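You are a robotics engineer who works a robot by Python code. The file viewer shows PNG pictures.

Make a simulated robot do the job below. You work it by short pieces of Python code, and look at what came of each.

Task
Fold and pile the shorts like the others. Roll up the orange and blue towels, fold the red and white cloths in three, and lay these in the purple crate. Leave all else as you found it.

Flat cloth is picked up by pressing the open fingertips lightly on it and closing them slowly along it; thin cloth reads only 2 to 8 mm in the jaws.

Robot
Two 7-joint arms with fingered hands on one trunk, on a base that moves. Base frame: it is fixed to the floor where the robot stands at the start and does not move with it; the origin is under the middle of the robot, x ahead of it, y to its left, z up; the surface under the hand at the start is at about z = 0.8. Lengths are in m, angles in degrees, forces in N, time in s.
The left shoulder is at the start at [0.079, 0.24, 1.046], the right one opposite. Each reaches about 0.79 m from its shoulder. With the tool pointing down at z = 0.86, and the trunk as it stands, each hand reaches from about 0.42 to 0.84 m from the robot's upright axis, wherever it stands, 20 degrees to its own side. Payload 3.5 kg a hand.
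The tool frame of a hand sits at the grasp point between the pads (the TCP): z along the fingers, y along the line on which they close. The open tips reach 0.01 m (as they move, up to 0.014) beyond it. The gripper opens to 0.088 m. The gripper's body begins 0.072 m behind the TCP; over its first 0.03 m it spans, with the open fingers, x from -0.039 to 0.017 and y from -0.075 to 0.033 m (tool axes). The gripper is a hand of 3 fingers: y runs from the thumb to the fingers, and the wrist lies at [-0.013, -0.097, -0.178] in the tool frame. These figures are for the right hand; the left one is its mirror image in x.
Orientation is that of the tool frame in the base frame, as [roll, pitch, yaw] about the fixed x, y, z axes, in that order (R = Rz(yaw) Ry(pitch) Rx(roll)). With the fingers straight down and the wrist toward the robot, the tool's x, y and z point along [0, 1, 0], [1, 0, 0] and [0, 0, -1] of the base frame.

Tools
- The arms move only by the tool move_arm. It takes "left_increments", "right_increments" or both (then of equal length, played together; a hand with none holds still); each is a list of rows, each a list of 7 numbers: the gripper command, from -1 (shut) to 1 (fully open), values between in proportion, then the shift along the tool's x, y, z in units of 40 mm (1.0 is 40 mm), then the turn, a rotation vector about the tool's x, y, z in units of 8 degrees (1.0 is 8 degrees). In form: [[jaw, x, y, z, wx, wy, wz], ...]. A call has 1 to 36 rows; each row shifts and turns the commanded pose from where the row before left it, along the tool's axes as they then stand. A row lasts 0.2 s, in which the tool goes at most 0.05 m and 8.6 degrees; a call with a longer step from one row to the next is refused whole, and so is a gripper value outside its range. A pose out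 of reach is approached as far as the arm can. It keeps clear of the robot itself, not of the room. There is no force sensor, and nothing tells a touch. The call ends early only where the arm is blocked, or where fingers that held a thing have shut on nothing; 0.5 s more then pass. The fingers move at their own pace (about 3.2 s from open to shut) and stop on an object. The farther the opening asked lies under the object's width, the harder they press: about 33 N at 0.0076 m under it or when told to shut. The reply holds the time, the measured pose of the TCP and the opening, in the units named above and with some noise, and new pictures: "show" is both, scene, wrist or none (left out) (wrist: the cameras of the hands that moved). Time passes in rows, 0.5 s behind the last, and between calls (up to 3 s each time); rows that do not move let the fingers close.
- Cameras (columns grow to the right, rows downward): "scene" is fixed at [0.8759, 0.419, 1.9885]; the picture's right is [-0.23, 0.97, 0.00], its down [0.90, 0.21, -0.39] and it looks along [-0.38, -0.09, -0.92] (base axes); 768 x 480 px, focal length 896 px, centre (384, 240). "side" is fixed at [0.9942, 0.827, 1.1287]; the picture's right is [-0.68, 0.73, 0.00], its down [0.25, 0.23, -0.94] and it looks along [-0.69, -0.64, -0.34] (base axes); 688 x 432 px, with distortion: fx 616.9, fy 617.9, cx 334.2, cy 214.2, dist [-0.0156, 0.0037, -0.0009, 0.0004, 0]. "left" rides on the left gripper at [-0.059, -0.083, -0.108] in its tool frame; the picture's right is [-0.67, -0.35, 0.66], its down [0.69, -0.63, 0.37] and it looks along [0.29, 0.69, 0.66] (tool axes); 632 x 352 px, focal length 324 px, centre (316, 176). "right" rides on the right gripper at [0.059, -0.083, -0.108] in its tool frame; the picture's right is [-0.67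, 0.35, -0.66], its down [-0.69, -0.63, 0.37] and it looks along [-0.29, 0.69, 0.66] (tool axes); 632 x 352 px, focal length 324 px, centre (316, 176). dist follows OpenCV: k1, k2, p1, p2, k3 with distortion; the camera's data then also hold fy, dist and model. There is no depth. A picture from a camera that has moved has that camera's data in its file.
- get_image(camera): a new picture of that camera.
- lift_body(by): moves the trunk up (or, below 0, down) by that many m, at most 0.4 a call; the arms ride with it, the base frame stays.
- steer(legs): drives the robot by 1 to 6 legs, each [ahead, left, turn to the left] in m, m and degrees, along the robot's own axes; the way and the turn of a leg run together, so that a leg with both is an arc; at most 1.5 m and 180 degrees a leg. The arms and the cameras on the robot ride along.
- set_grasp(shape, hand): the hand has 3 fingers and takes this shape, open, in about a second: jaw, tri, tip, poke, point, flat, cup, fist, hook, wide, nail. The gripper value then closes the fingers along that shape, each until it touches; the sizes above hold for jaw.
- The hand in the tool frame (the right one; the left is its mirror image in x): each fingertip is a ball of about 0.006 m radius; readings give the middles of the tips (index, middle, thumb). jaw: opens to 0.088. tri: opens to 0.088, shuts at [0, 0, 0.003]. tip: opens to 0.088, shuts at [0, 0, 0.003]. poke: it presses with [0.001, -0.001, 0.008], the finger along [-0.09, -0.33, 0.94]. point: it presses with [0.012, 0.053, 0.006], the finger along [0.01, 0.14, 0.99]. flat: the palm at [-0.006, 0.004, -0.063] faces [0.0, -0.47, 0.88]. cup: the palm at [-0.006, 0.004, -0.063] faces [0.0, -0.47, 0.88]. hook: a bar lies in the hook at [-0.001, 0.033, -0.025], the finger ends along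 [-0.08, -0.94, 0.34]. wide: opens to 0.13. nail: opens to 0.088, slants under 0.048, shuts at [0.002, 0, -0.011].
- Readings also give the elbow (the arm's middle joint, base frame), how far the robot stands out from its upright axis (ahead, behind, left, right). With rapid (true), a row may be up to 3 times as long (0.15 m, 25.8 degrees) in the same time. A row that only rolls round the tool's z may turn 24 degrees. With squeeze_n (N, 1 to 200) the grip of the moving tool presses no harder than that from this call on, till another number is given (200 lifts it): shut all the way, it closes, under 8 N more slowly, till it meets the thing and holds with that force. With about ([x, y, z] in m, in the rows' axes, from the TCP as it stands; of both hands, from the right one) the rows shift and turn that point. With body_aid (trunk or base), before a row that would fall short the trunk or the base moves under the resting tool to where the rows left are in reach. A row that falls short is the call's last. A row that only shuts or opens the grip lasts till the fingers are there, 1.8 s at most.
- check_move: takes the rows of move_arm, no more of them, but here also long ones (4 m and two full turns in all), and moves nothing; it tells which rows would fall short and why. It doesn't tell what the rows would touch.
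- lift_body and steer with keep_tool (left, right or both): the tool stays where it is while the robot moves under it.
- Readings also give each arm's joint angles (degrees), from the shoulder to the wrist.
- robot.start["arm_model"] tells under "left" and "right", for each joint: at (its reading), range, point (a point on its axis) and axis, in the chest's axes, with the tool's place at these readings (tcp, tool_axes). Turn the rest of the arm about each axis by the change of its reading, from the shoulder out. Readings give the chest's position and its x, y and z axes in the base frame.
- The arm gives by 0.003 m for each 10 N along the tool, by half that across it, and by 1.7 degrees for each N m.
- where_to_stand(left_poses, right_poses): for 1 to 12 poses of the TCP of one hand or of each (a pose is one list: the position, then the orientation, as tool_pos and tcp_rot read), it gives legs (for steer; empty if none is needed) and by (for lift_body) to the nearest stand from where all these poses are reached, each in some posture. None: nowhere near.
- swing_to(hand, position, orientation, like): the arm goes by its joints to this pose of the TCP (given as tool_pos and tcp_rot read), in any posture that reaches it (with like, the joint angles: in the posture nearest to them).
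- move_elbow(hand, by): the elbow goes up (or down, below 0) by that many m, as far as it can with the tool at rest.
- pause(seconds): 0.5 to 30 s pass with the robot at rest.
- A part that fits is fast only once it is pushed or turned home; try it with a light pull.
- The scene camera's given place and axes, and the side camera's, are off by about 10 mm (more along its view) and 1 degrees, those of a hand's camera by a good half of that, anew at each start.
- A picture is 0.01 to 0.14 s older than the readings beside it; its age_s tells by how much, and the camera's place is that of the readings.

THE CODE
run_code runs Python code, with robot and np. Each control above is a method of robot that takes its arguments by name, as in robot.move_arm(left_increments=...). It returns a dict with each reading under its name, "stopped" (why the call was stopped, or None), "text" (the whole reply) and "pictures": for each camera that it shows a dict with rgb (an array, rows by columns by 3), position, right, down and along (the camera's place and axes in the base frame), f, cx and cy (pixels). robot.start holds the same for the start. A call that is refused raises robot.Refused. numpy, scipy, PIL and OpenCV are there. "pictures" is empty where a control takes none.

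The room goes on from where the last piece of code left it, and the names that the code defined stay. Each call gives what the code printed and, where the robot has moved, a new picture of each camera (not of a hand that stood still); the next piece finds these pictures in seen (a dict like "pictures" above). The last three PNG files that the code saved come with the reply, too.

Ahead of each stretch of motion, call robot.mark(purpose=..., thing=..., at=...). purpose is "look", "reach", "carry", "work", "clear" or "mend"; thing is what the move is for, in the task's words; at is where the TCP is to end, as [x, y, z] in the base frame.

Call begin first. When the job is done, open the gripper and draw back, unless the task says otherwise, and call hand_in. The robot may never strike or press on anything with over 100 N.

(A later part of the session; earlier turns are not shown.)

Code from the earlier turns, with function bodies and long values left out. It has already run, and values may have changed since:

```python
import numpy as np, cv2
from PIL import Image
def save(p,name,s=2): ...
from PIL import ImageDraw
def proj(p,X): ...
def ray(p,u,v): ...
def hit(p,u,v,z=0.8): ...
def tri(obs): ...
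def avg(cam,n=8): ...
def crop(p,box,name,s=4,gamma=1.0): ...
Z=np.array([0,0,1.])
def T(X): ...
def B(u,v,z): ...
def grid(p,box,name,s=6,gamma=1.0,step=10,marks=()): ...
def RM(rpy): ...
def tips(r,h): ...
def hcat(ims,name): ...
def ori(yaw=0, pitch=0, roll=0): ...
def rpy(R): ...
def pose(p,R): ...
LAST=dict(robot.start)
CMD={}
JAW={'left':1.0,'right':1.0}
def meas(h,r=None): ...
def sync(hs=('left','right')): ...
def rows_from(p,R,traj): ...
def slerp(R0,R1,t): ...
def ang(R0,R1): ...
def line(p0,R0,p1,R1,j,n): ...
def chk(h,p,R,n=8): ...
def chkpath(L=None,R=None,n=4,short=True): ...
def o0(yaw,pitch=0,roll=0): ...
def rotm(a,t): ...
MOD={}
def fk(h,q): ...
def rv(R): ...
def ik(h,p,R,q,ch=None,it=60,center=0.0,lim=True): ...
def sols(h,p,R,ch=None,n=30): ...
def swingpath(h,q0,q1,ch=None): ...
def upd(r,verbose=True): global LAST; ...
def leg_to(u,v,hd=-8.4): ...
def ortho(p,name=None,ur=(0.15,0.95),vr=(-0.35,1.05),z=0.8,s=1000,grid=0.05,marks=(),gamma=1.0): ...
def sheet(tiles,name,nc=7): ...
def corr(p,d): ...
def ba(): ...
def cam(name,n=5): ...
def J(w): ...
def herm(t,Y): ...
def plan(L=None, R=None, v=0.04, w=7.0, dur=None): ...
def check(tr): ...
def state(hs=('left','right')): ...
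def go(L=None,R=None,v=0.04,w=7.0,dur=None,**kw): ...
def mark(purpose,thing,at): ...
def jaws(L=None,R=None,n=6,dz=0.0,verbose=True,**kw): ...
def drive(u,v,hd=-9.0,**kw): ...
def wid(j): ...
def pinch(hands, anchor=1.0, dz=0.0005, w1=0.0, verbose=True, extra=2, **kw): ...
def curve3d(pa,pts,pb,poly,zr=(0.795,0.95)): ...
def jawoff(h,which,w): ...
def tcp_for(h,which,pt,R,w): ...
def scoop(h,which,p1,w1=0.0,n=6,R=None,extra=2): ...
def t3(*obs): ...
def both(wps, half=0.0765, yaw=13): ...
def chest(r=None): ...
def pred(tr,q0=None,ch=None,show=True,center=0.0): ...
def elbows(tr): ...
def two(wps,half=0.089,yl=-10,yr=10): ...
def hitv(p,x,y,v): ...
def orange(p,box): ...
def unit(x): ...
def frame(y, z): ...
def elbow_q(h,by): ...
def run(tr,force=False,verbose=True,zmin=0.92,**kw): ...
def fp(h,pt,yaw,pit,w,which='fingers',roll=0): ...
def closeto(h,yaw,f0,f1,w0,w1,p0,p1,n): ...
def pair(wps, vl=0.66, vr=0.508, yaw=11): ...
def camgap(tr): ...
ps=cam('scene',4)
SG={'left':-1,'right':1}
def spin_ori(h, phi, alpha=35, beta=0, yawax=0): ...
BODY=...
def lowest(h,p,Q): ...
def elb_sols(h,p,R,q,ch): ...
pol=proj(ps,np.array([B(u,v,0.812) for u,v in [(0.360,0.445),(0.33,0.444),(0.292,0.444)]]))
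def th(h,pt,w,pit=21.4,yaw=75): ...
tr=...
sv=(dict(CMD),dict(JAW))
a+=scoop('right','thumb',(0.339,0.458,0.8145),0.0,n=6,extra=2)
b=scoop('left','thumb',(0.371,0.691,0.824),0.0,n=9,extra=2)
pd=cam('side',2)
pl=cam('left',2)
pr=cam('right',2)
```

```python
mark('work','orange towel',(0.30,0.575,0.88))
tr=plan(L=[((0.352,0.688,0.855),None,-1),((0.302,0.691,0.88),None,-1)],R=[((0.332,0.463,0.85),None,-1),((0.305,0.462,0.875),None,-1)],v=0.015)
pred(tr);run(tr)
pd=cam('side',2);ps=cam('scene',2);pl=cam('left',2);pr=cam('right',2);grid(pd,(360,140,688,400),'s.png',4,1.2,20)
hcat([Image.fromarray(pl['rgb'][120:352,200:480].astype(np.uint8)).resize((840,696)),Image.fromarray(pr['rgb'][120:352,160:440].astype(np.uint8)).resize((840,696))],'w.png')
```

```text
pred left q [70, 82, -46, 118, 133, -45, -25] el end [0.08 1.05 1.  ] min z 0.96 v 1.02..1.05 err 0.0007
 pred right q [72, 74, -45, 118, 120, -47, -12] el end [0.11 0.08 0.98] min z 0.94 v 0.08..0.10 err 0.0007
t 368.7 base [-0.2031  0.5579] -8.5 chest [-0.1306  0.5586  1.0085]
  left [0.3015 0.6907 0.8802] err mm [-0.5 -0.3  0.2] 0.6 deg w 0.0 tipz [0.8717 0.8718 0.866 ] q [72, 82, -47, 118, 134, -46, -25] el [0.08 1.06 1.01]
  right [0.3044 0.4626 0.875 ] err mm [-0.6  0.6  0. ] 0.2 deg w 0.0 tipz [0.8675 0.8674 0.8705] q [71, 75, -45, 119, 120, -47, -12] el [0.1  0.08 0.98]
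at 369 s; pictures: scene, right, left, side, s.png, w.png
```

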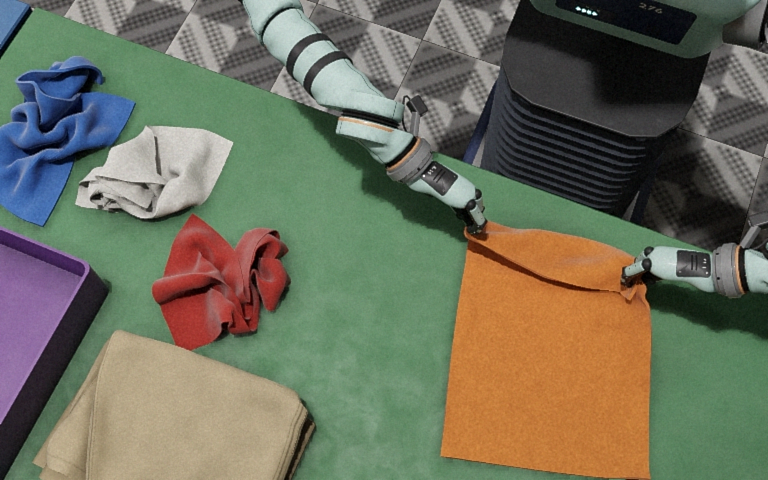

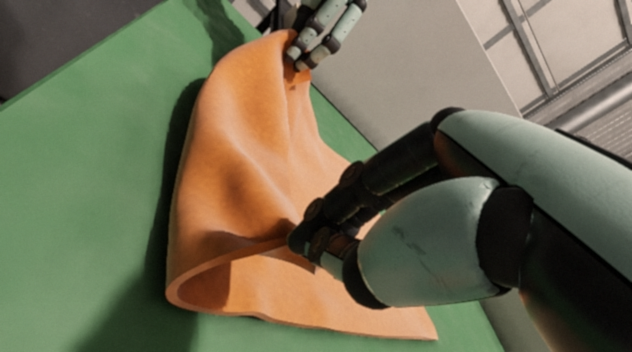

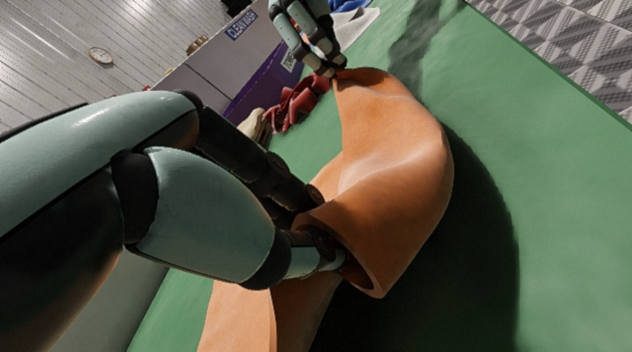

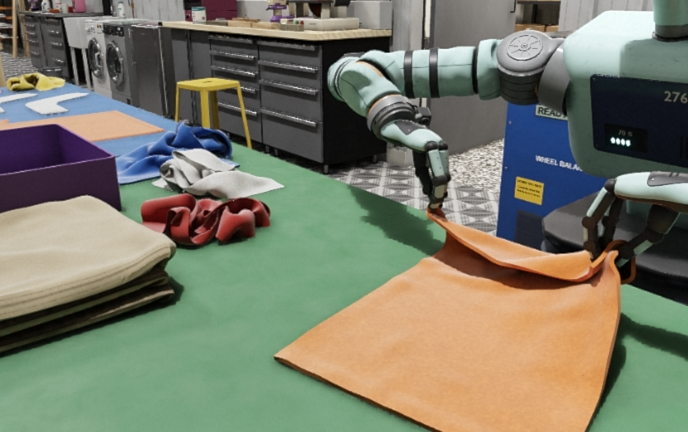

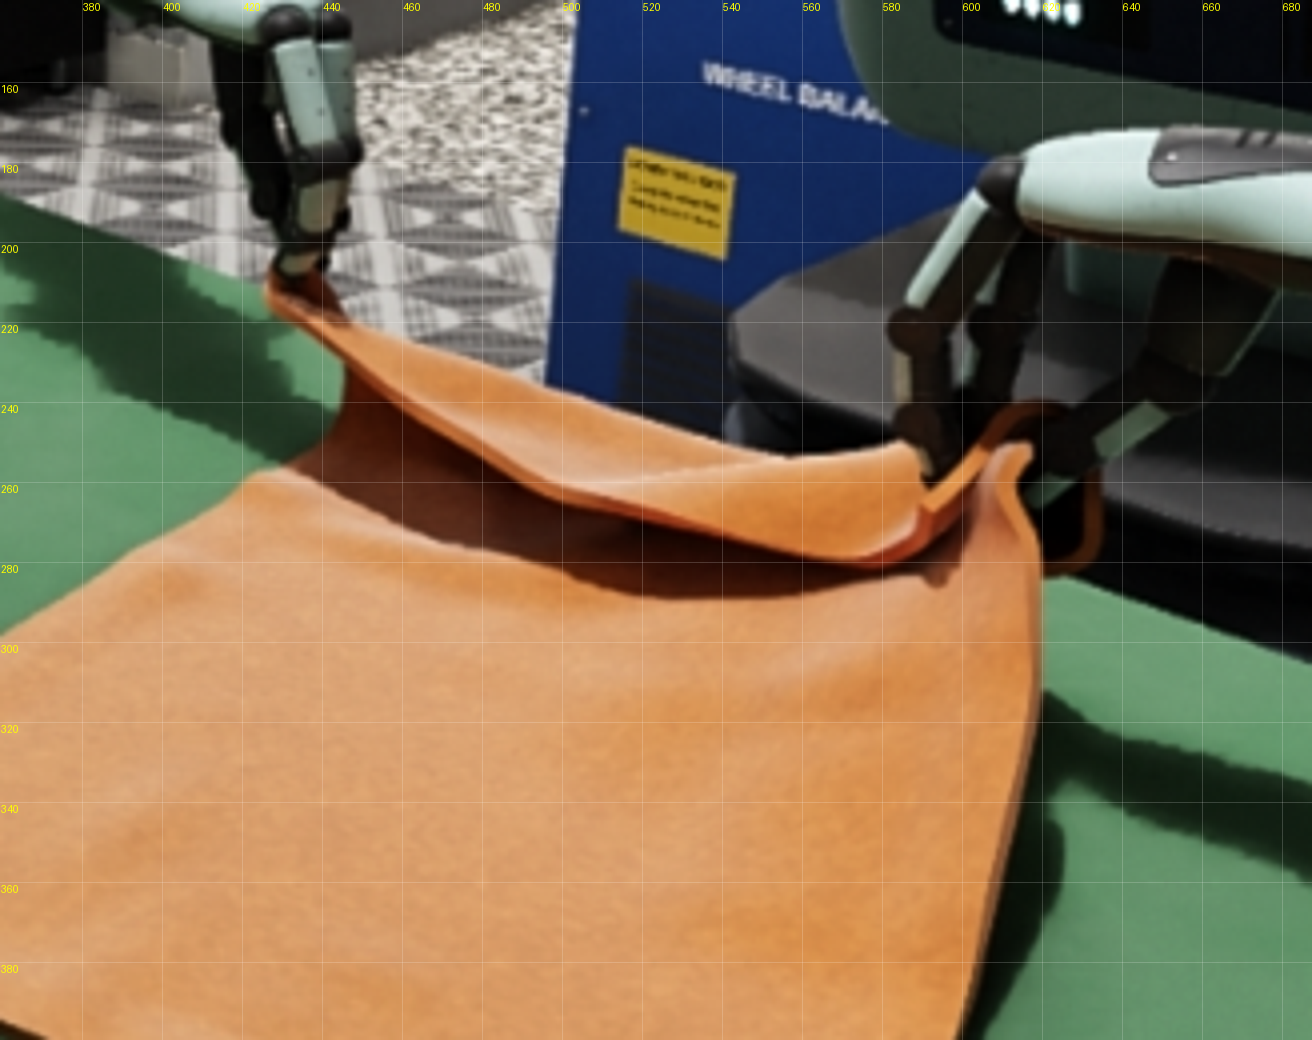

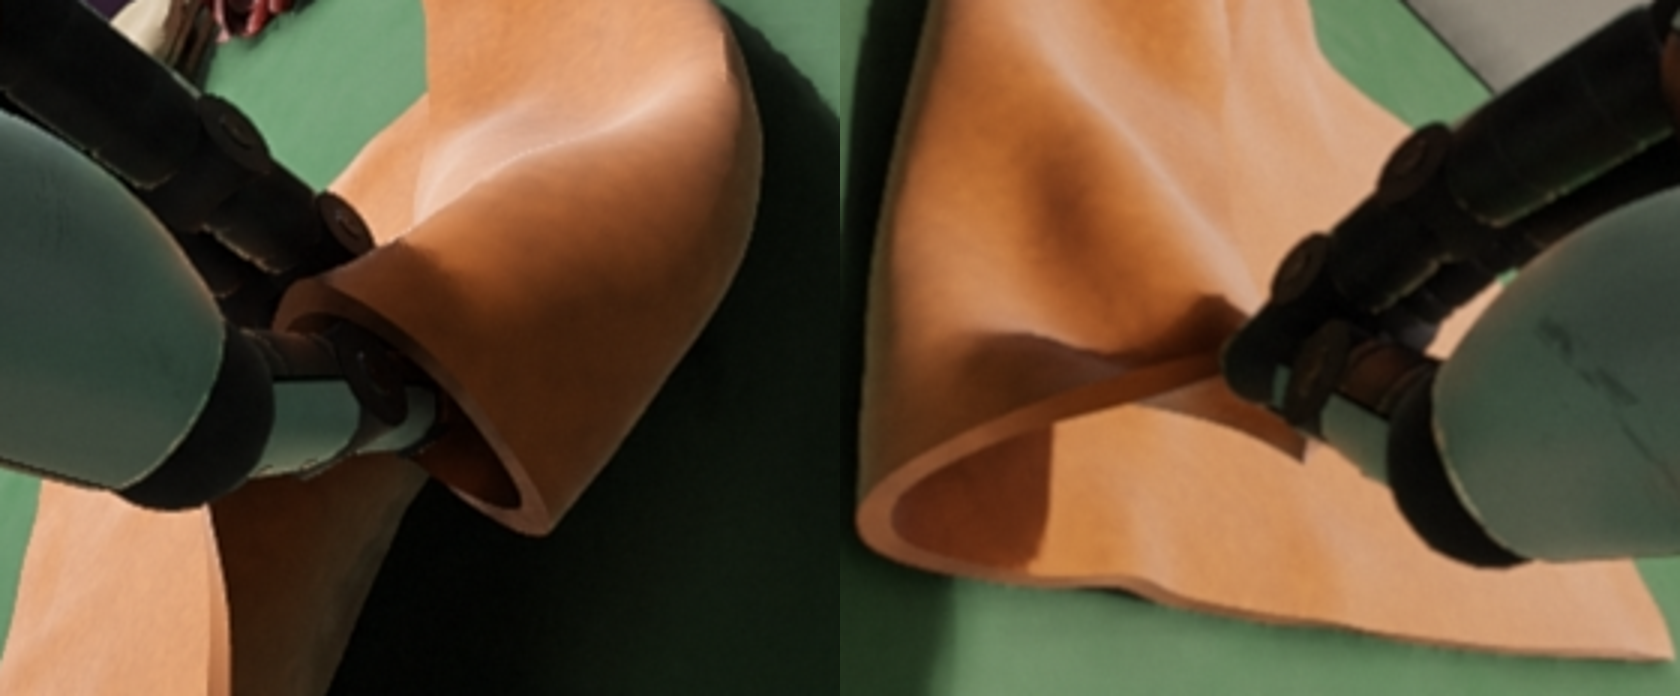

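```python
ps=cam('scene',4)
ortho(ps,'o1.png',(0.20,0.64),(0.42,0.84),0.805,2200,grid=0.02)
Fr=T(hit(ps,441,457,0.804));Fl=T(hit(ps,650,478,0.804));print(Fr,Fl,np.linalg.norm(Fr-Fl),np.degrees(np.arctan2(Fr[0]-Fl[0],Fl[1]-Fr[1])))
print('left pinch to far corner',np.linalg.norm(T(CMD['left'][0])+[0,0.018,0]-Fl))
for px in [(437,338),(330,333),(262,318),(200,312),(172,300)]: print(T(hit(pr,*px,0.804)))
```

```text
[0.5995 0.538  0.804 ] [0.5248 0.7973 0.804 ] 0.2698454742996443 16.070807689390907
left pinch to far corner 0.25142141913528376
[0.6043 0.5395 0.804 ]
[0.4055 0.4866 0.804 ]
[0.3424 0.4768 0.804 ]
[0.3021 0.4666 0.804 ]
[0.2864 0.4672 0.804 ]
at 369 s; pictures: o1.png
```

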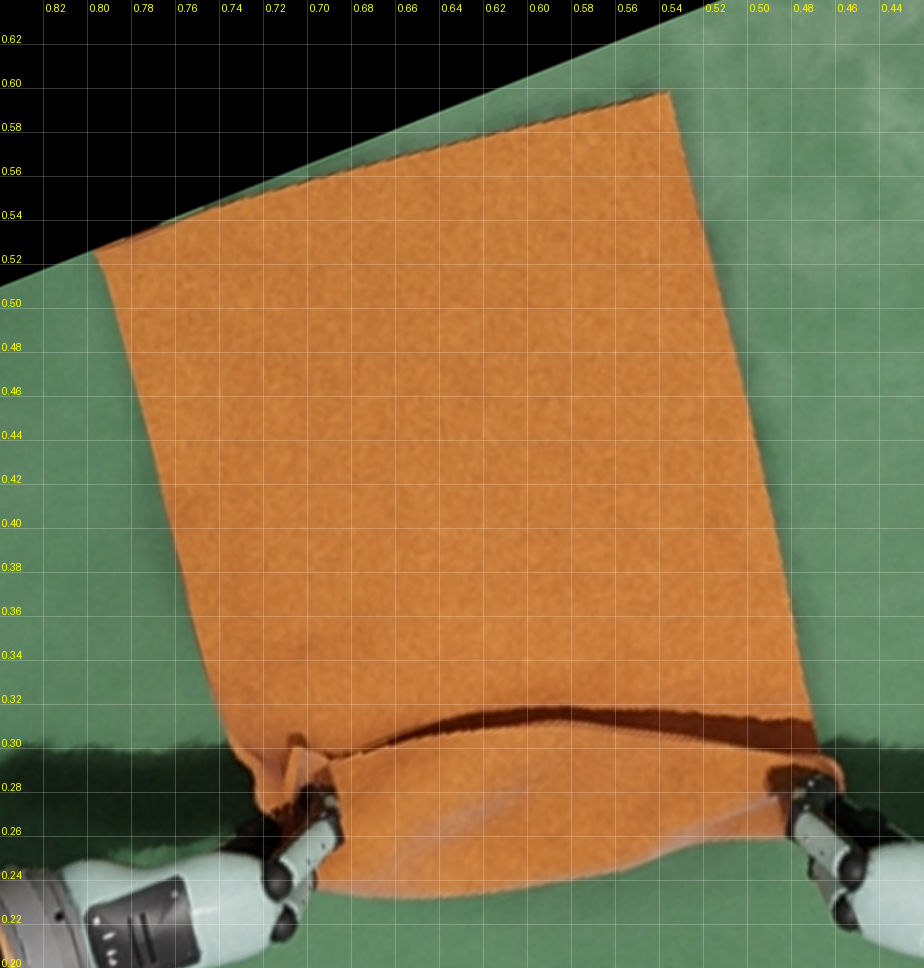

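```python
mark('mend','orange towel',(0.275,0.70,0.826))
tr=plan(L=[((0.285,0.696,0.85),None,-1),((0.276,0.700,0.827),None,-1)],R=[((0.332,0.472,0.855),None,-1),((0.348,0.480,0.823),None,-1)],v=0.015)
run(tr,verbose=False)
pl_,Ql=CMD['left'];pr_,Qr=CMD['right']
tl=scoop('left','thumb',T(pl_+Ql@jawoff('left','thumb',0)),0.025,n=4,extra=0);trr=scoop('right','thumb',T(pr_+Qr@jawoff('right','thumb',0))+[0,-0.004,0],0.025,n=4,extra=0)
run({'left':tl,'right':trr},verbose=False)
tr=plan(L=[((0.272,0.732,0.845),None,J(0.04)),((0.262,0.76,0.87),spin_ori('left',-50,40,0,15),J(0.045))],R=[((0.345,0.455,0.84),None,J(0.04)),((0.31,0.415,0.87),spin_ori('right',-50,40,0,-5),J(0.045))],v=0.02,w=8)
print(check(tr));pred(tr);run(tr)
pd=cam('side',3);ps=cam('scene',4);pl=cam('left',2);pr=cam('right',2)
ortho(ps,'o1.png',(0.16,0.64),(0.40,0.84),0.81,2200,grid=0.02);grid(pd,(380,180,688,400),'s.png',4,1.2,20)
```

```text
every row is in reach
 pred left q [43, 93, -22, 123, 151, -57, -86] el end [0.01 1.08 1.01] min z 0.99 v 1.06..1.08 err 0.0011
 pred right q [61, 69, -29, 110, 143, -77, -72] el end [0.1  0.08 0.94] min z 0.94 v 0.08..0.11 err 0.0011
t 375.1 base [-0.2031  0.5579] -8.5 chest [-0.1307  0.5587  1.0078]
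  left [0.262  0.7596 0.8706] err mm [ 0.  -0.4  0.6] 0.6 deg w 0.0438 tipz [0.8624 0.8708 0.859 ] q [43, 93, -21, 123, 151, -58, -85] el [0.01 1.09 1.01]
  right [0.3099 0.4153 0.8706] err mm [-0.1  0.3  0.6] 0.1 deg w 0.0442 tipz [0.8629 0.8707 0.8581] q [61, 70, -28, 110, 143, -77, -72] el [0.09 0.08 0.94]
at 375 s; pictures: scene, right, left, side, o1.png, s.png
```

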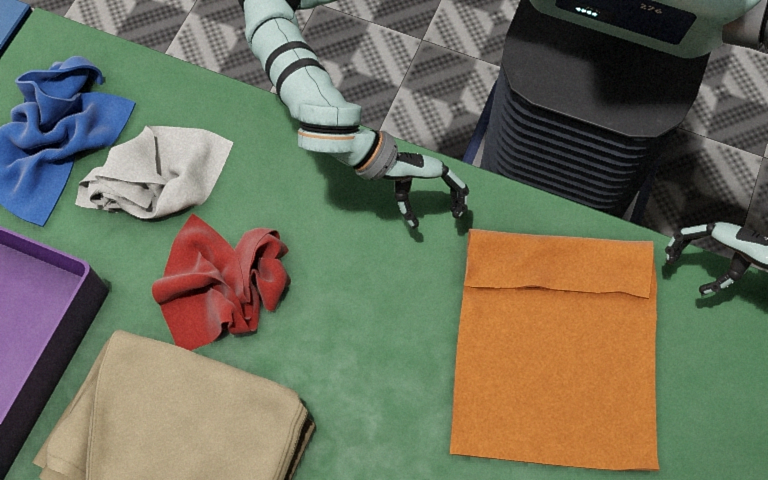

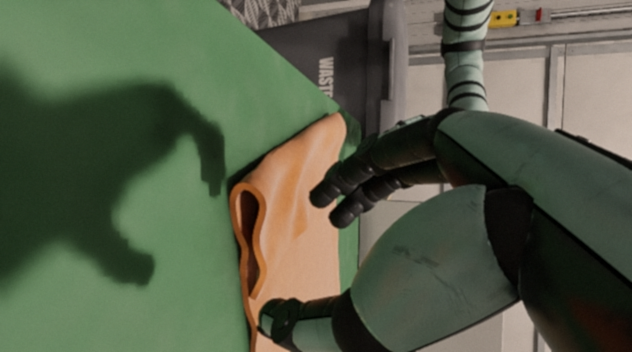

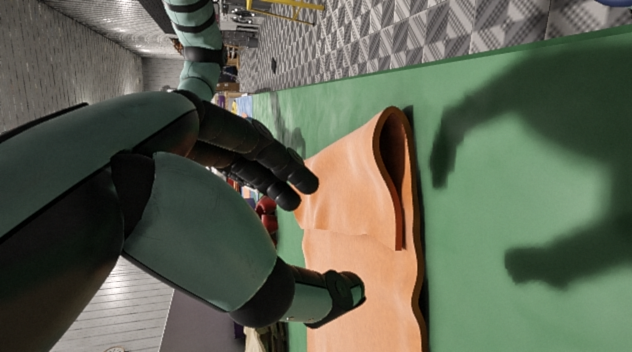

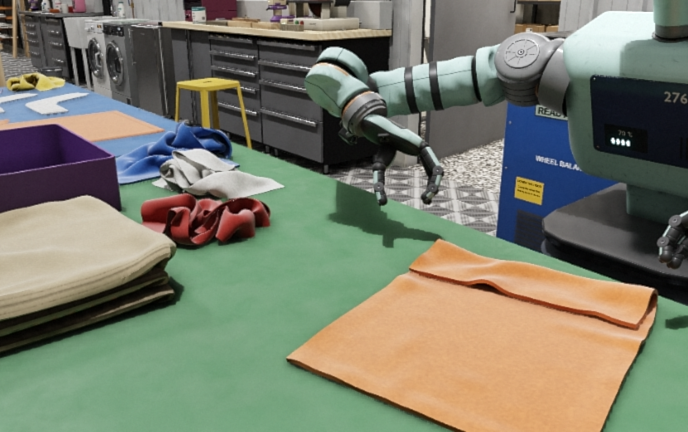

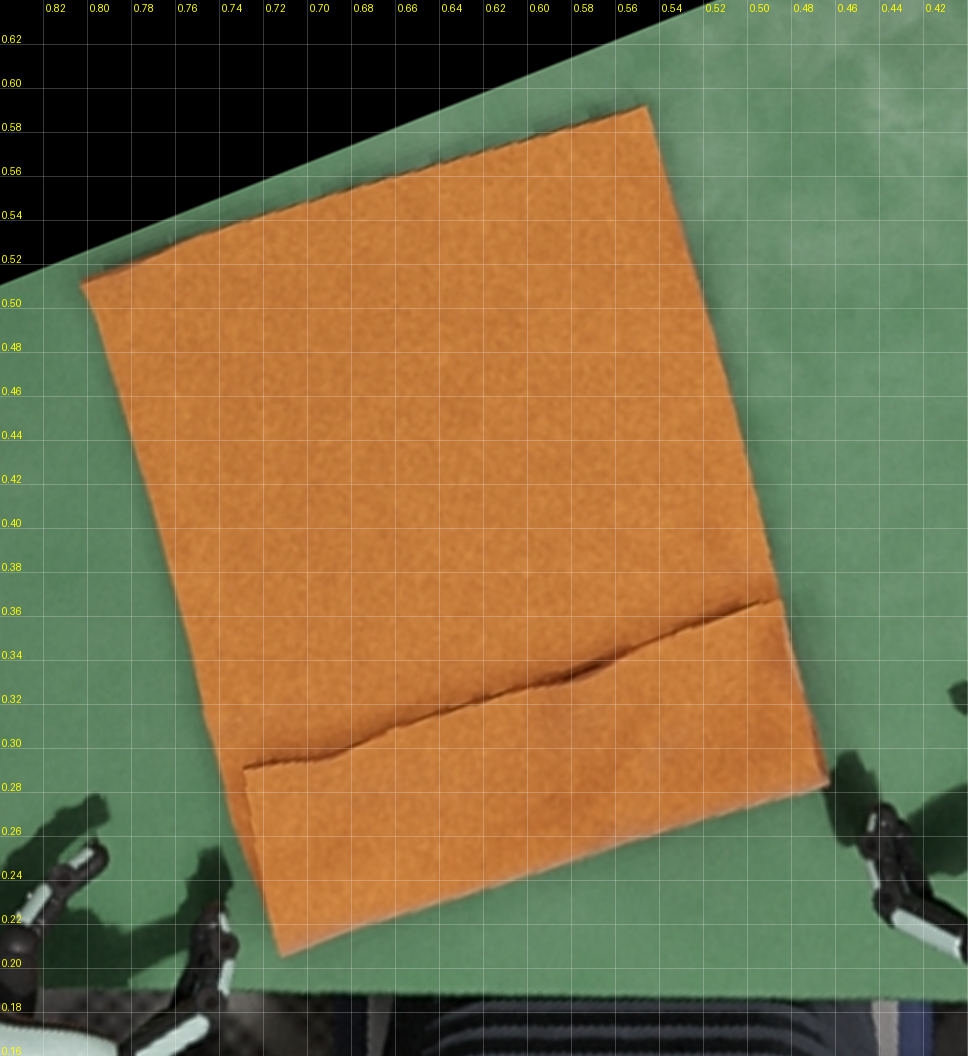

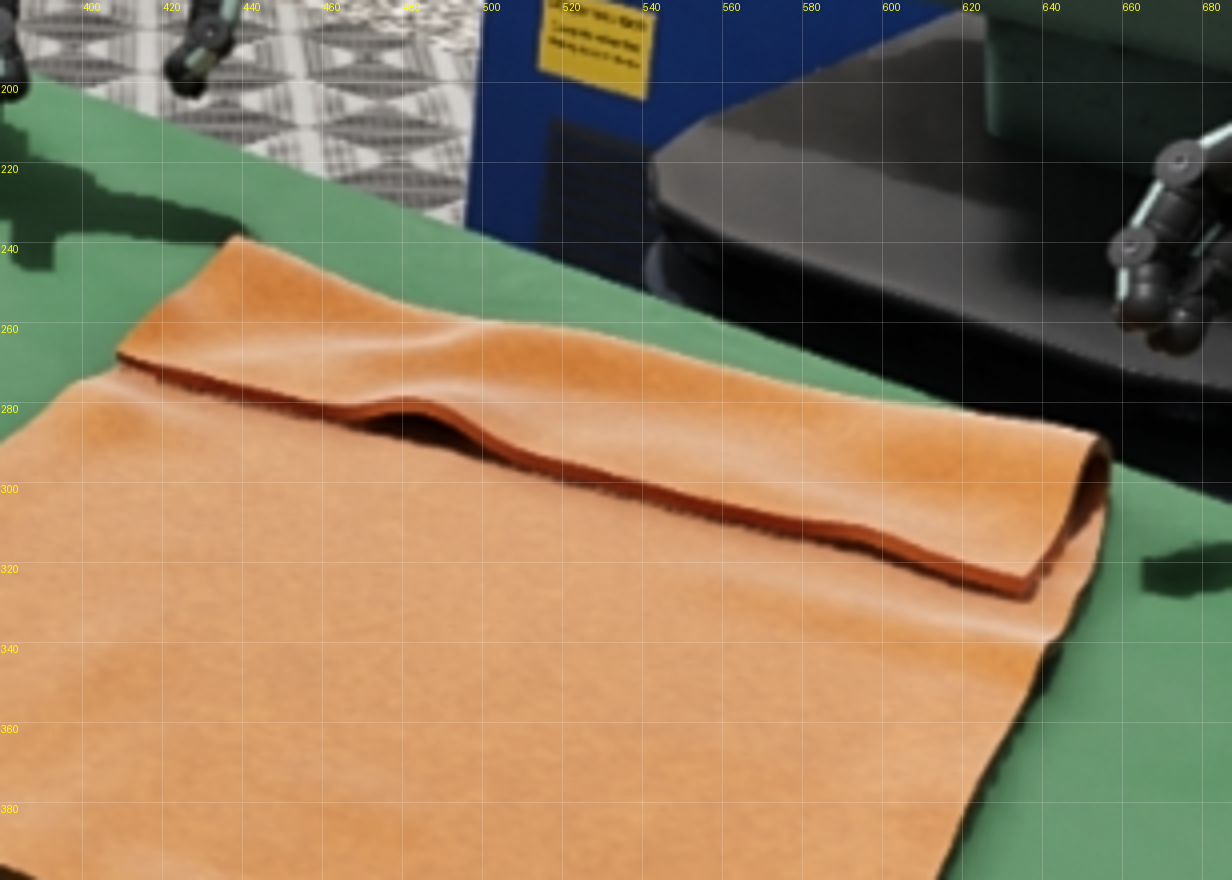

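```python
state()
ps=cam('scene',3); pd=cam('side',3)
save(ps['rgb'],'s.png'); save(pd['rgb'],'d.png')
```

```text
t 375.1 base [-0.2031  0.5579] -8.5 chest [-0.1307  0.5587  1.0078]
  left [0.262  0.7596 0.8706] err mm [ 0.  -0.4  0.6] 0.6 deg w 0.0438 tipz [0.8624 0.8708 0.859 ] q [43, 93, -21, 123, 151, -58, -85] el [0.01 1.09 1.01]
  right [0.3099 0.4153 0.8706] err mm [-0.1  0.3  0.6] 0.1 deg w 0.0442 tipz [0.8629 0.8707 0.8581] q [61, 70, -28, 110, 143, -77, -72] el [0.09 0.08 0.94]
at 375 s; pictures: s.png, d.png
```

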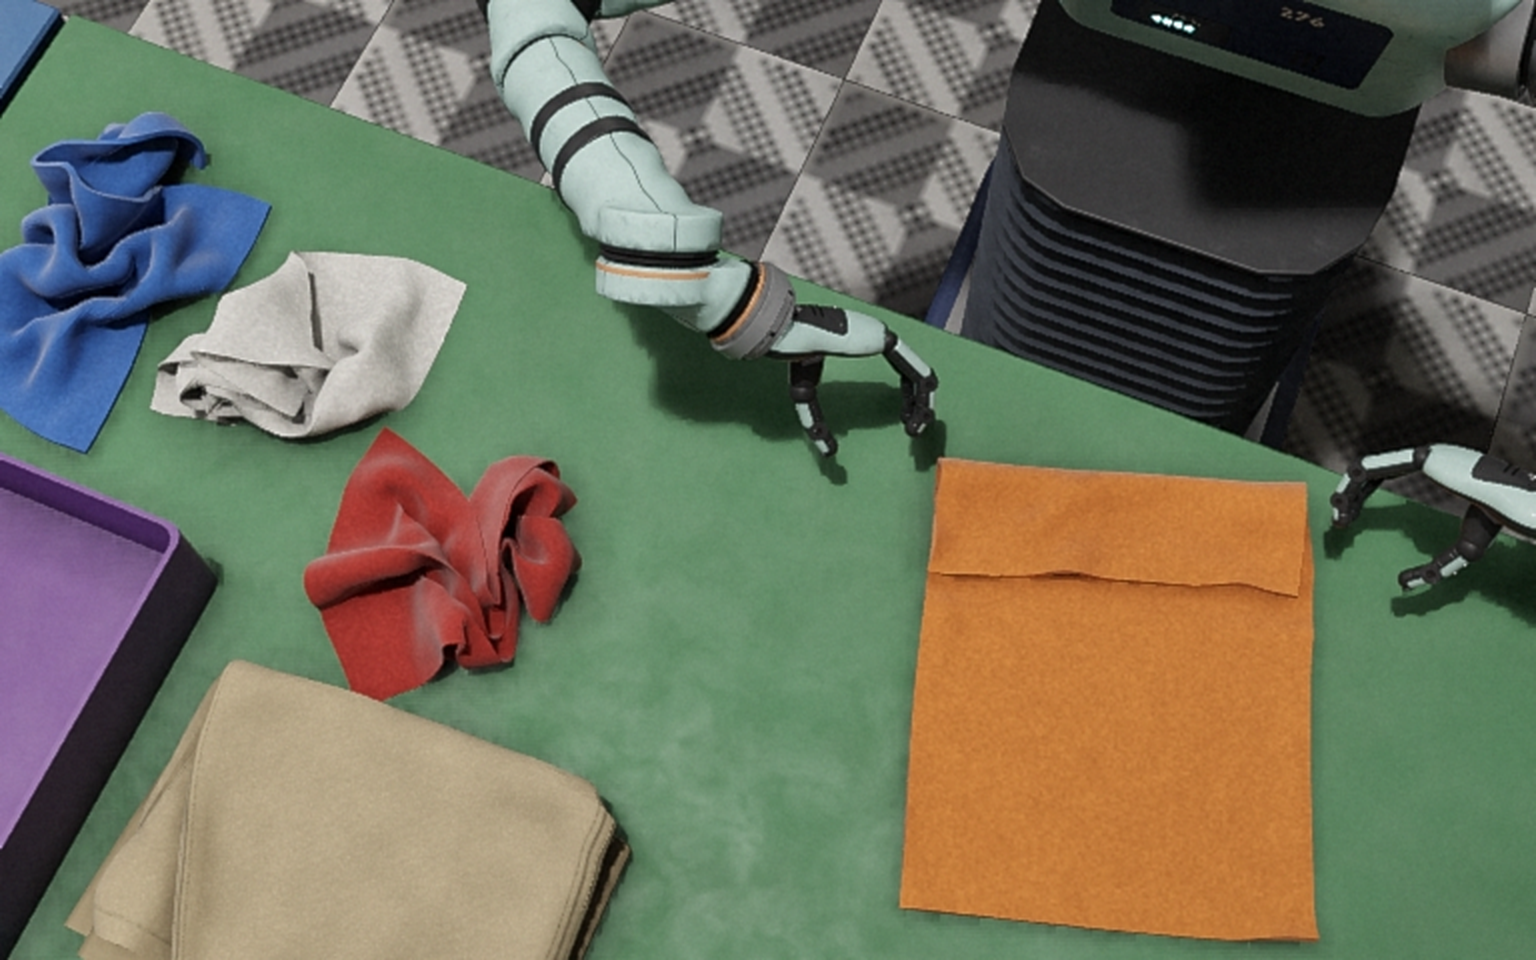

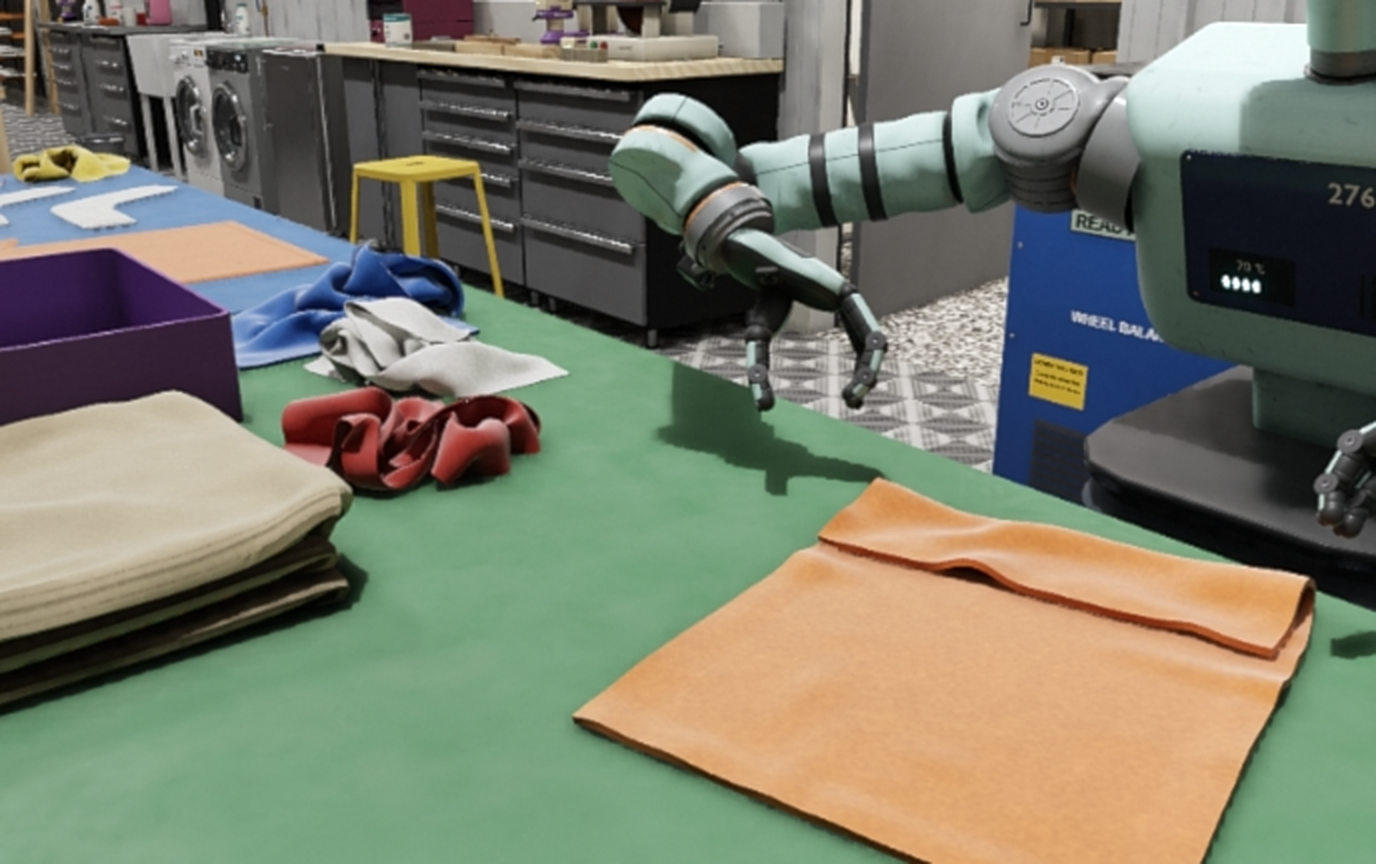

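```python
for h in ('left','right'):
    print(h,MOD[h][5].round(0).tolist())
ch=chest()
for h,pos,yw in (('left',(0.27,0.68,0.85),20),('right',(0.27,0.44,0.85),-20)):
    q0=np.array(LAST[h+'_joint angles'],float)
    qf=q0.copy();qf[4]-=180;qf[5]*=-1;qf[6]=-150
    for phi in (63,120,180,240,300,360,385):
        Q=spin_ori(h,phi,40,0,yw)
        q,e,el,m=ik(h,B(*pos),Q,qf,ch,it=200,lim=False);qf=q
        print(h,phi,q.round().astype(int).tolist(),'e %.4f'%e,T(el).round(2),'m %.0f'%m)
pl=cam('left',2);pr=cam('right',2)
save(np.concatenate([pl['rgb'],pr['rgb']],0),'w.png')
```

```text
left [[-66.0, 170.0], [-23.0, 147.0], [-147.0, 147.0], [2.0, 144.0], [-164.0, 164.0], [-164.0, 164.0], [-172.0, 172.0]]
right [[-66.0, 170.0], [-23.0, 147.0], [-147.0, 147.0], [2.0, 144.0], [-164.0, 164.0], [-164.0, 164.0], [-172.0, 172.0]]
left 63 [65, 87, -50, 130, -101, 34, -132] e 0.0003 [0.05 1.07 1.01] m 14
left 120 [62, 87, -47, 133, -108, 45, -74] e 0.0003 [0.05 1.07 1.  ] m 11
left 180 [60, 84, -42, 134, -103, 55, -22] e 0.0000 [0.06 1.07 0.99] m 10
left 240 [58, 80, -36, 132, -94, 58, 30] e 0.0000 [0.06 1.06 0.97] m 12
left 300 [55, 77, -32, 129, -90, 54, 87] e 0.0001 [0.07 1.06 0.95] m 15
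left 360 [52, 77, -30, 128, -95, 47, 151] e 0.0000 [0.06 1.06 0.95] m 16
left 385 [51, 77, -29, 128, -100, 46, 180] e 0.0000 [0.05 1.06 0.95] m -8
right 63 [61, 84, -45, 130, -106, 38, -131] e 0.0000 [0.06 0.05 0.99] m 14
right 120 [57, 83, -40, 133, -112, 50, -75] e 0.0002 [0.05 0.05 0.98] m 11
right 180 [55, 79, -34, 134, -108, 62, -23] e 0.0000 [0.06 0.05 0.96] m 10
right 240 [52, 73, -27, 132, -102, 68, 30] e 0.0000 [0.07 0.06 0.93] m 12
right 300 [49, 66, -20, 129, -102, 68, 87] e 0.0001 [0.07 0.08 0.9 ] m 15
right 360 [44, 60, -14, 128, -111, 68, 147] e 0.0000 [0.06 0.08 0.87] m 16
right 385 [42, 58, -12, 128, -117, 70, 173] e 0.0000 [0.06 0.09 0.86] m -1
at 375 s; pictures: w.png
```

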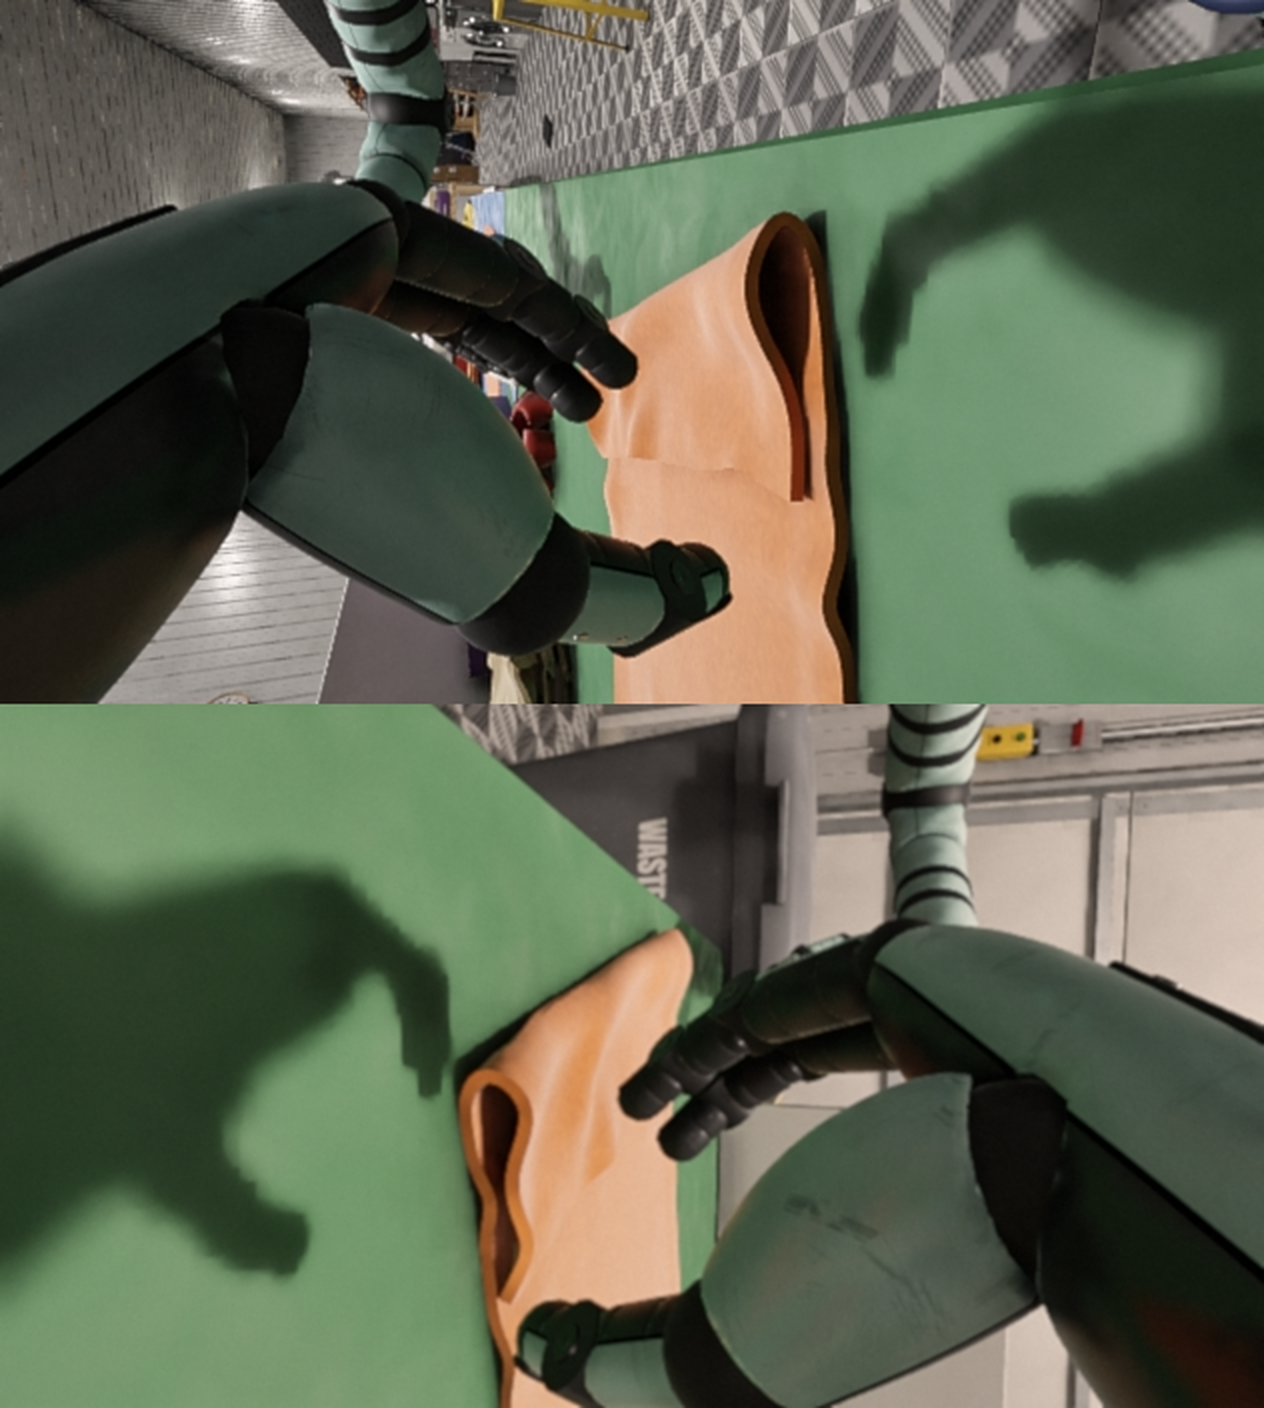

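```python
def links(h,q,ch=None):
    c,C=ch or chest();x,Q,pts,axs=fk(h,np.array(q,float))
    P=np.array([T(c+C@p) for p in pts]);A=np.array([T(C@a) for a in axs]);return P,A,T(c+C@x)
for h,q in (('right',LAST['right_joint angles']),('right',[61, 84, -45, 130, -106, 38, -131]),('right',[52, 73, -27, 132, -102, 68, 30]),('right',[44, 60, -14, 128, -111, 68, 147])):
    P,A,x=links(h,q);print(h,q);print(np.c_[P,A].round(3));print(x)
print(BODY.round(3))
```

```text
right [60.8, 69.5, -28.2, 110.5, 143.2, -77.4, -71.8]
[[-0.096  0.384  0.996  0.096 -0.956  0.278]
 [-0.076  0.319  0.999 -0.734 -0.257 -0.629]
 [-0.032  0.243  0.979  0.488 -0.844 -0.224]
 [ 0.096  0.078  0.938 -0.071 -0.294  0.953]
 [ 0.177  0.126  0.958  0.644  0.716  0.268]
 [ 0.302  0.265  1.011  0.766  0.234 -0.599]
 [ 0.3    0.31   0.98  -0.039  0.825 -0.564]]
[0.3073 0.4137 0.8729]
right [61, 84, -45, 130, -106, 38, -131]
[[-0.096  0.384  0.996  0.096 -0.956  0.278]
 [-0.076  0.319  0.999 -0.731 -0.257 -0.632]
 [-0.044  0.235  0.997  0.355 -0.935 -0.03 ]
 [ 0.058  0.048  0.988  0.105  0.008  0.994]
 [ 0.127  0.114  0.98   0.484  0.873 -0.058]
 [ 0.221  0.284  0.968 -0.506  0.84  -0.194]
 [ 0.243  0.322  0.936  0.402  0.701 -0.589]]
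[0.2723 0.4375 0.8462]
right [52, 73, -27, 132, -102, 68, 30]
[[-0.096  0.384  0.996  0.096 -0.956  0.278]
 [-0.078  0.319  0.998 -0.828 -0.232 -0.511]
 [-0.043  0.238  0.977  0.39  -0.892 -0.227]
 [ 0.066  0.061  0.931  0.017 -0.24   0.971]
 [ 0.13   0.13   0.947  0.423  0.881  0.211]
 [ 0.213  0.301  0.988 -0.559  0.829  0.029]
 [ 0.219  0.34   0.95   0.122  0.71  -0.694]]
[0.2688 0.438  0.8493]
right [44, 60, -14, 128, -111, 68, 147]
[[-0.096  0.384  0.996  0.096 -0.956  0.278]
 [-0.081  0.318  0.996 -0.897 -0.205 -0.393]
 [-0.046  0.245  0.955  0.383 -0.804 -0.454]
 [ 0.061  0.086  0.865  0.001 -0.492  0.871]
 [ 0.131  0.142  0.897  0.493  0.758  0.428]
 [ 0.227  0.29   0.98  -0.457  0.878  0.14 ]
 [ 0.243  0.334  0.952  0.291  0.804 -0.519]]
[0.2683 0.4407 0.8509]
[[ 0.005  0.006  0.003  0.006]
 [-0.009  0.006  0.003  0.006]
 [ 0.    -0.007  0.003  0.006]
 [ 0.01   0.022 -0.012  0.009]
 [-0.014  0.022 -0.012  0.009]
 [ 0.01   0.033 -0.035  0.01 ]
 [-0.014  0.033 -0.035  0.01 ]
 [ 0.01   0.022 -0.075  0.012]
 [-0.016  0.022 -0.075  0.012]
 [ 0.    -0.022 -0.012  0.009]
 [ 0.    -0.033 -0.045  0.013]
 [ 0.    -0.035 -0.075  0.02 ]
 [-0.01  -0.065 -0.12   0.043]
 [ 0.062 -0.086 -0.115  0.028]
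 [-0.013 -0.097 -0.178  0.058]]
at 375 s; pictures: none, as the robot has not moved
```

```python
def tf(o,angd):
    a=np.radians(angd);d=np.array([np.cos(a),np.sin(a),0]);n=np.array([-np.sin(a),np.cos(a),0]);o=np.array([o[0],o[1],0.0])
    return lambda s,t,z:o+s*d+t*n+np.array([0,0,z])
TW=tf((0.284,0.464),16.5)
def sect(p,F,t,sr=(-0.03,0.15),zr=(0.79,0.86),s=6000,name=None,gamma=1.0):
    ss=np.arange(sr[0],sr[1],1/s);zs=np.arange(zr[1],zr[0],-1/s);S,Zz=np.meshgrid(ss,zs)
    o=B(*F(0,t,0));d=B(*F(1,t,0))-o;W=o+S[...,None]*d+Zz[...,None]*Z
    uv=np.nan_to_num(proj(p,W),nan=-100).clip(-1000,3000).astype(np.float32)
    im=cv2.remap(p['rgb'],uv[...,0],uv[...,1],cv2.INTER_CUBIC)
    if gamma!=1: im=(255*(im/255.)**gamma).astype(np.uint8)
    I=Image.fromarray(im);D=ImageDraw.Draw(I,'RGBA')
    for x in np.arange(np.ceil(sr[0]*100)/100,sr[1],0.01):
        c=(x-sr[0])*s;D.line([(c,0),(c,I.size[1])],fill=(255,255,255,60));D.text((c+2,2),'%.2f'%x,fill=(255,255,0,255))
    for z in np.arange(np.ceil(zr[0]*100)/100,zr[1],0.01):
        c=(zr[1]-z)*s;D.line([(0,c),(I.size[0],c)],fill=(255,255,255,60));D.text((2,c-11),'%.2f'%z,fill=(255,255,0,255))
    if name:I.save(name)
    return np.array(I)
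pl=cam('left',4);pr=cam('right',4)
Image.fromarray(np.concatenate([sect(pl,TW,0.262),sect(pr,TW,0.0),sect(pd,TW,0.262)],0)).save('a.png')
ortho(ps,'b.png',(0.17,0.42),(0.42,0.80),0.808,3000,grid=0.02)
```

```text
at 375 s; pictures: a.png, b.png
```

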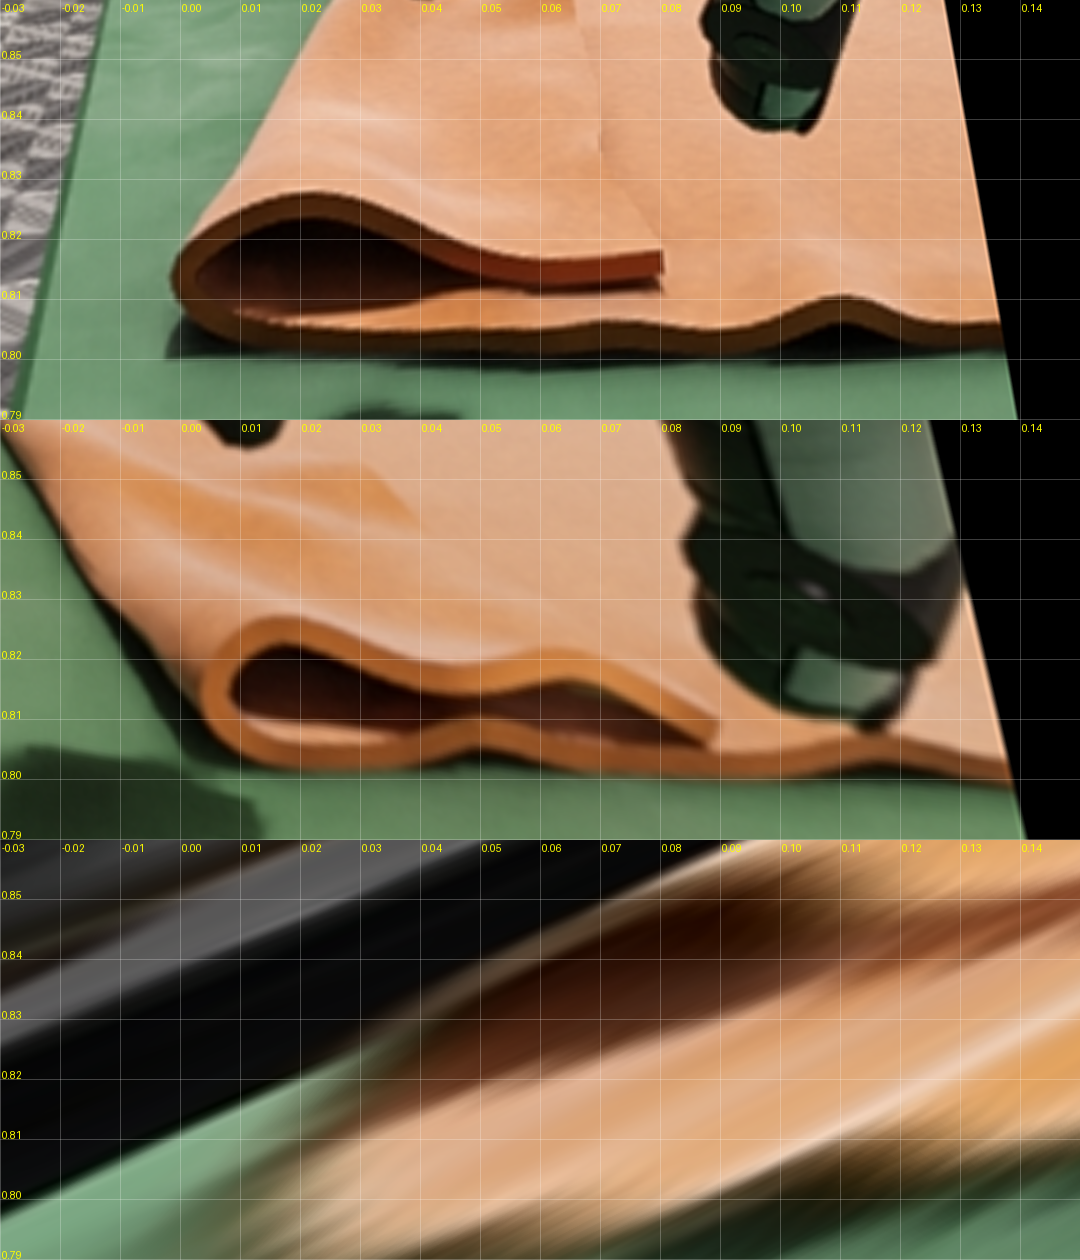

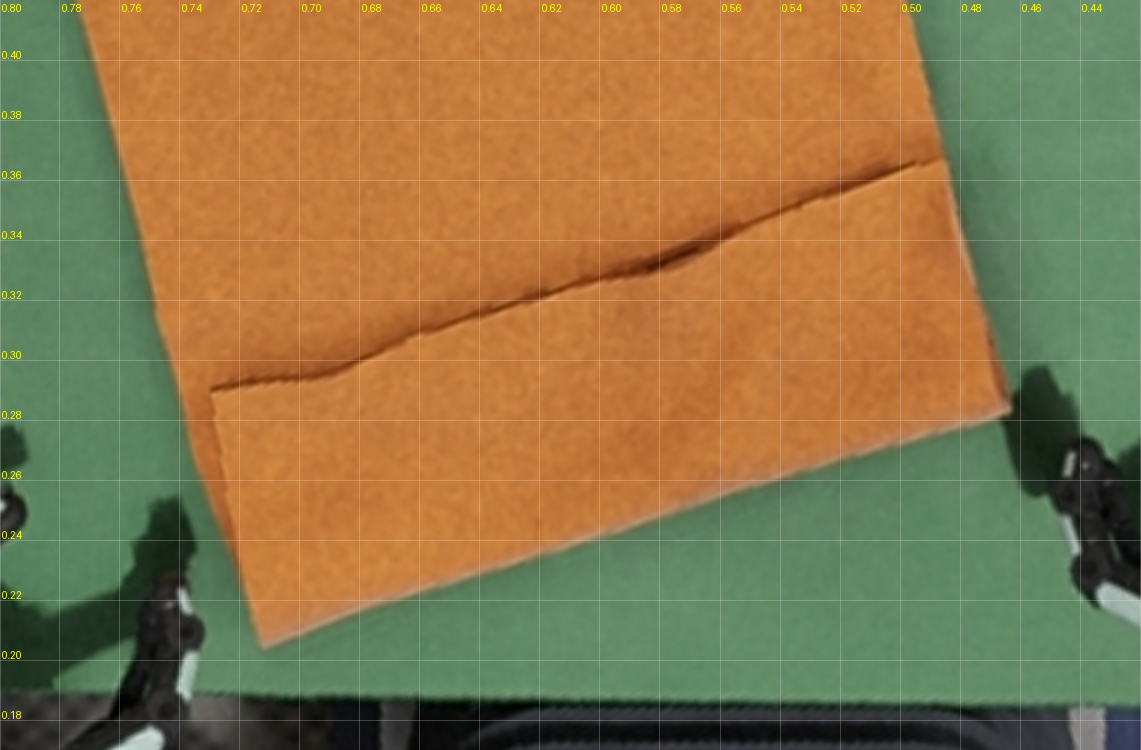

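```python
def q7ax(h):
    x,Q,pts,axs=fk(h,np.array(LAST[h+'_joint angles'],float));return Q.T@axs[6],Q.T@(pts[5]-x)
for h in ('left','right'): print(h,[a.round(3) for a in q7ax(h)],SG[h])
def ftips(h,w):
    s=SG[h];z=0.003
    return np.array([[0.005*s,w/2+0.0055,0.0025],[-0.009*s,w/2+0.006,0.003],[0,-w/2-0.006,0.002]])
print([ (meas(h)[1].T@(tips(LAST,h)-meas(h)[0]).T).T.round(4) for h in ('left','right')])
for h in ('left','right'):
    for ro in (30,-30):
        Q=ori(16.5,0,ro);print(h,ro,T(Q[:,2]).round(2))
c,C=chest();ch2=(c+Z*0.08,C)
```

```text
left [array([-0.   , -0.602, -0.799]), array([ 0.013, -0.097, -0.178])] -1
right [array([0.   , 0.602, 0.799]), array([-0.013, -0.097, -0.178])] 1
[array([[-0.0054,  0.0278,  0.0032],
       [ 0.0088,  0.029 ,  0.0033],
       [-0.0001, -0.0295,  0.0023]]), array([[ 0.0049,  0.0285,  0.003 ],
       [-0.0091,  0.028 ,  0.0034],
       [-0.0001, -0.0295,  0.0036]])]
left 30 [-0.14  0.48 -0.87]
left -30 [ 0.14 -0.48 -0.87]
right 30 [-0.14  0.48 -0.87]
right -30 [ 0.14 -0.48 -0.87]
at 375 s; pictures: none, as the robot has not moved
```

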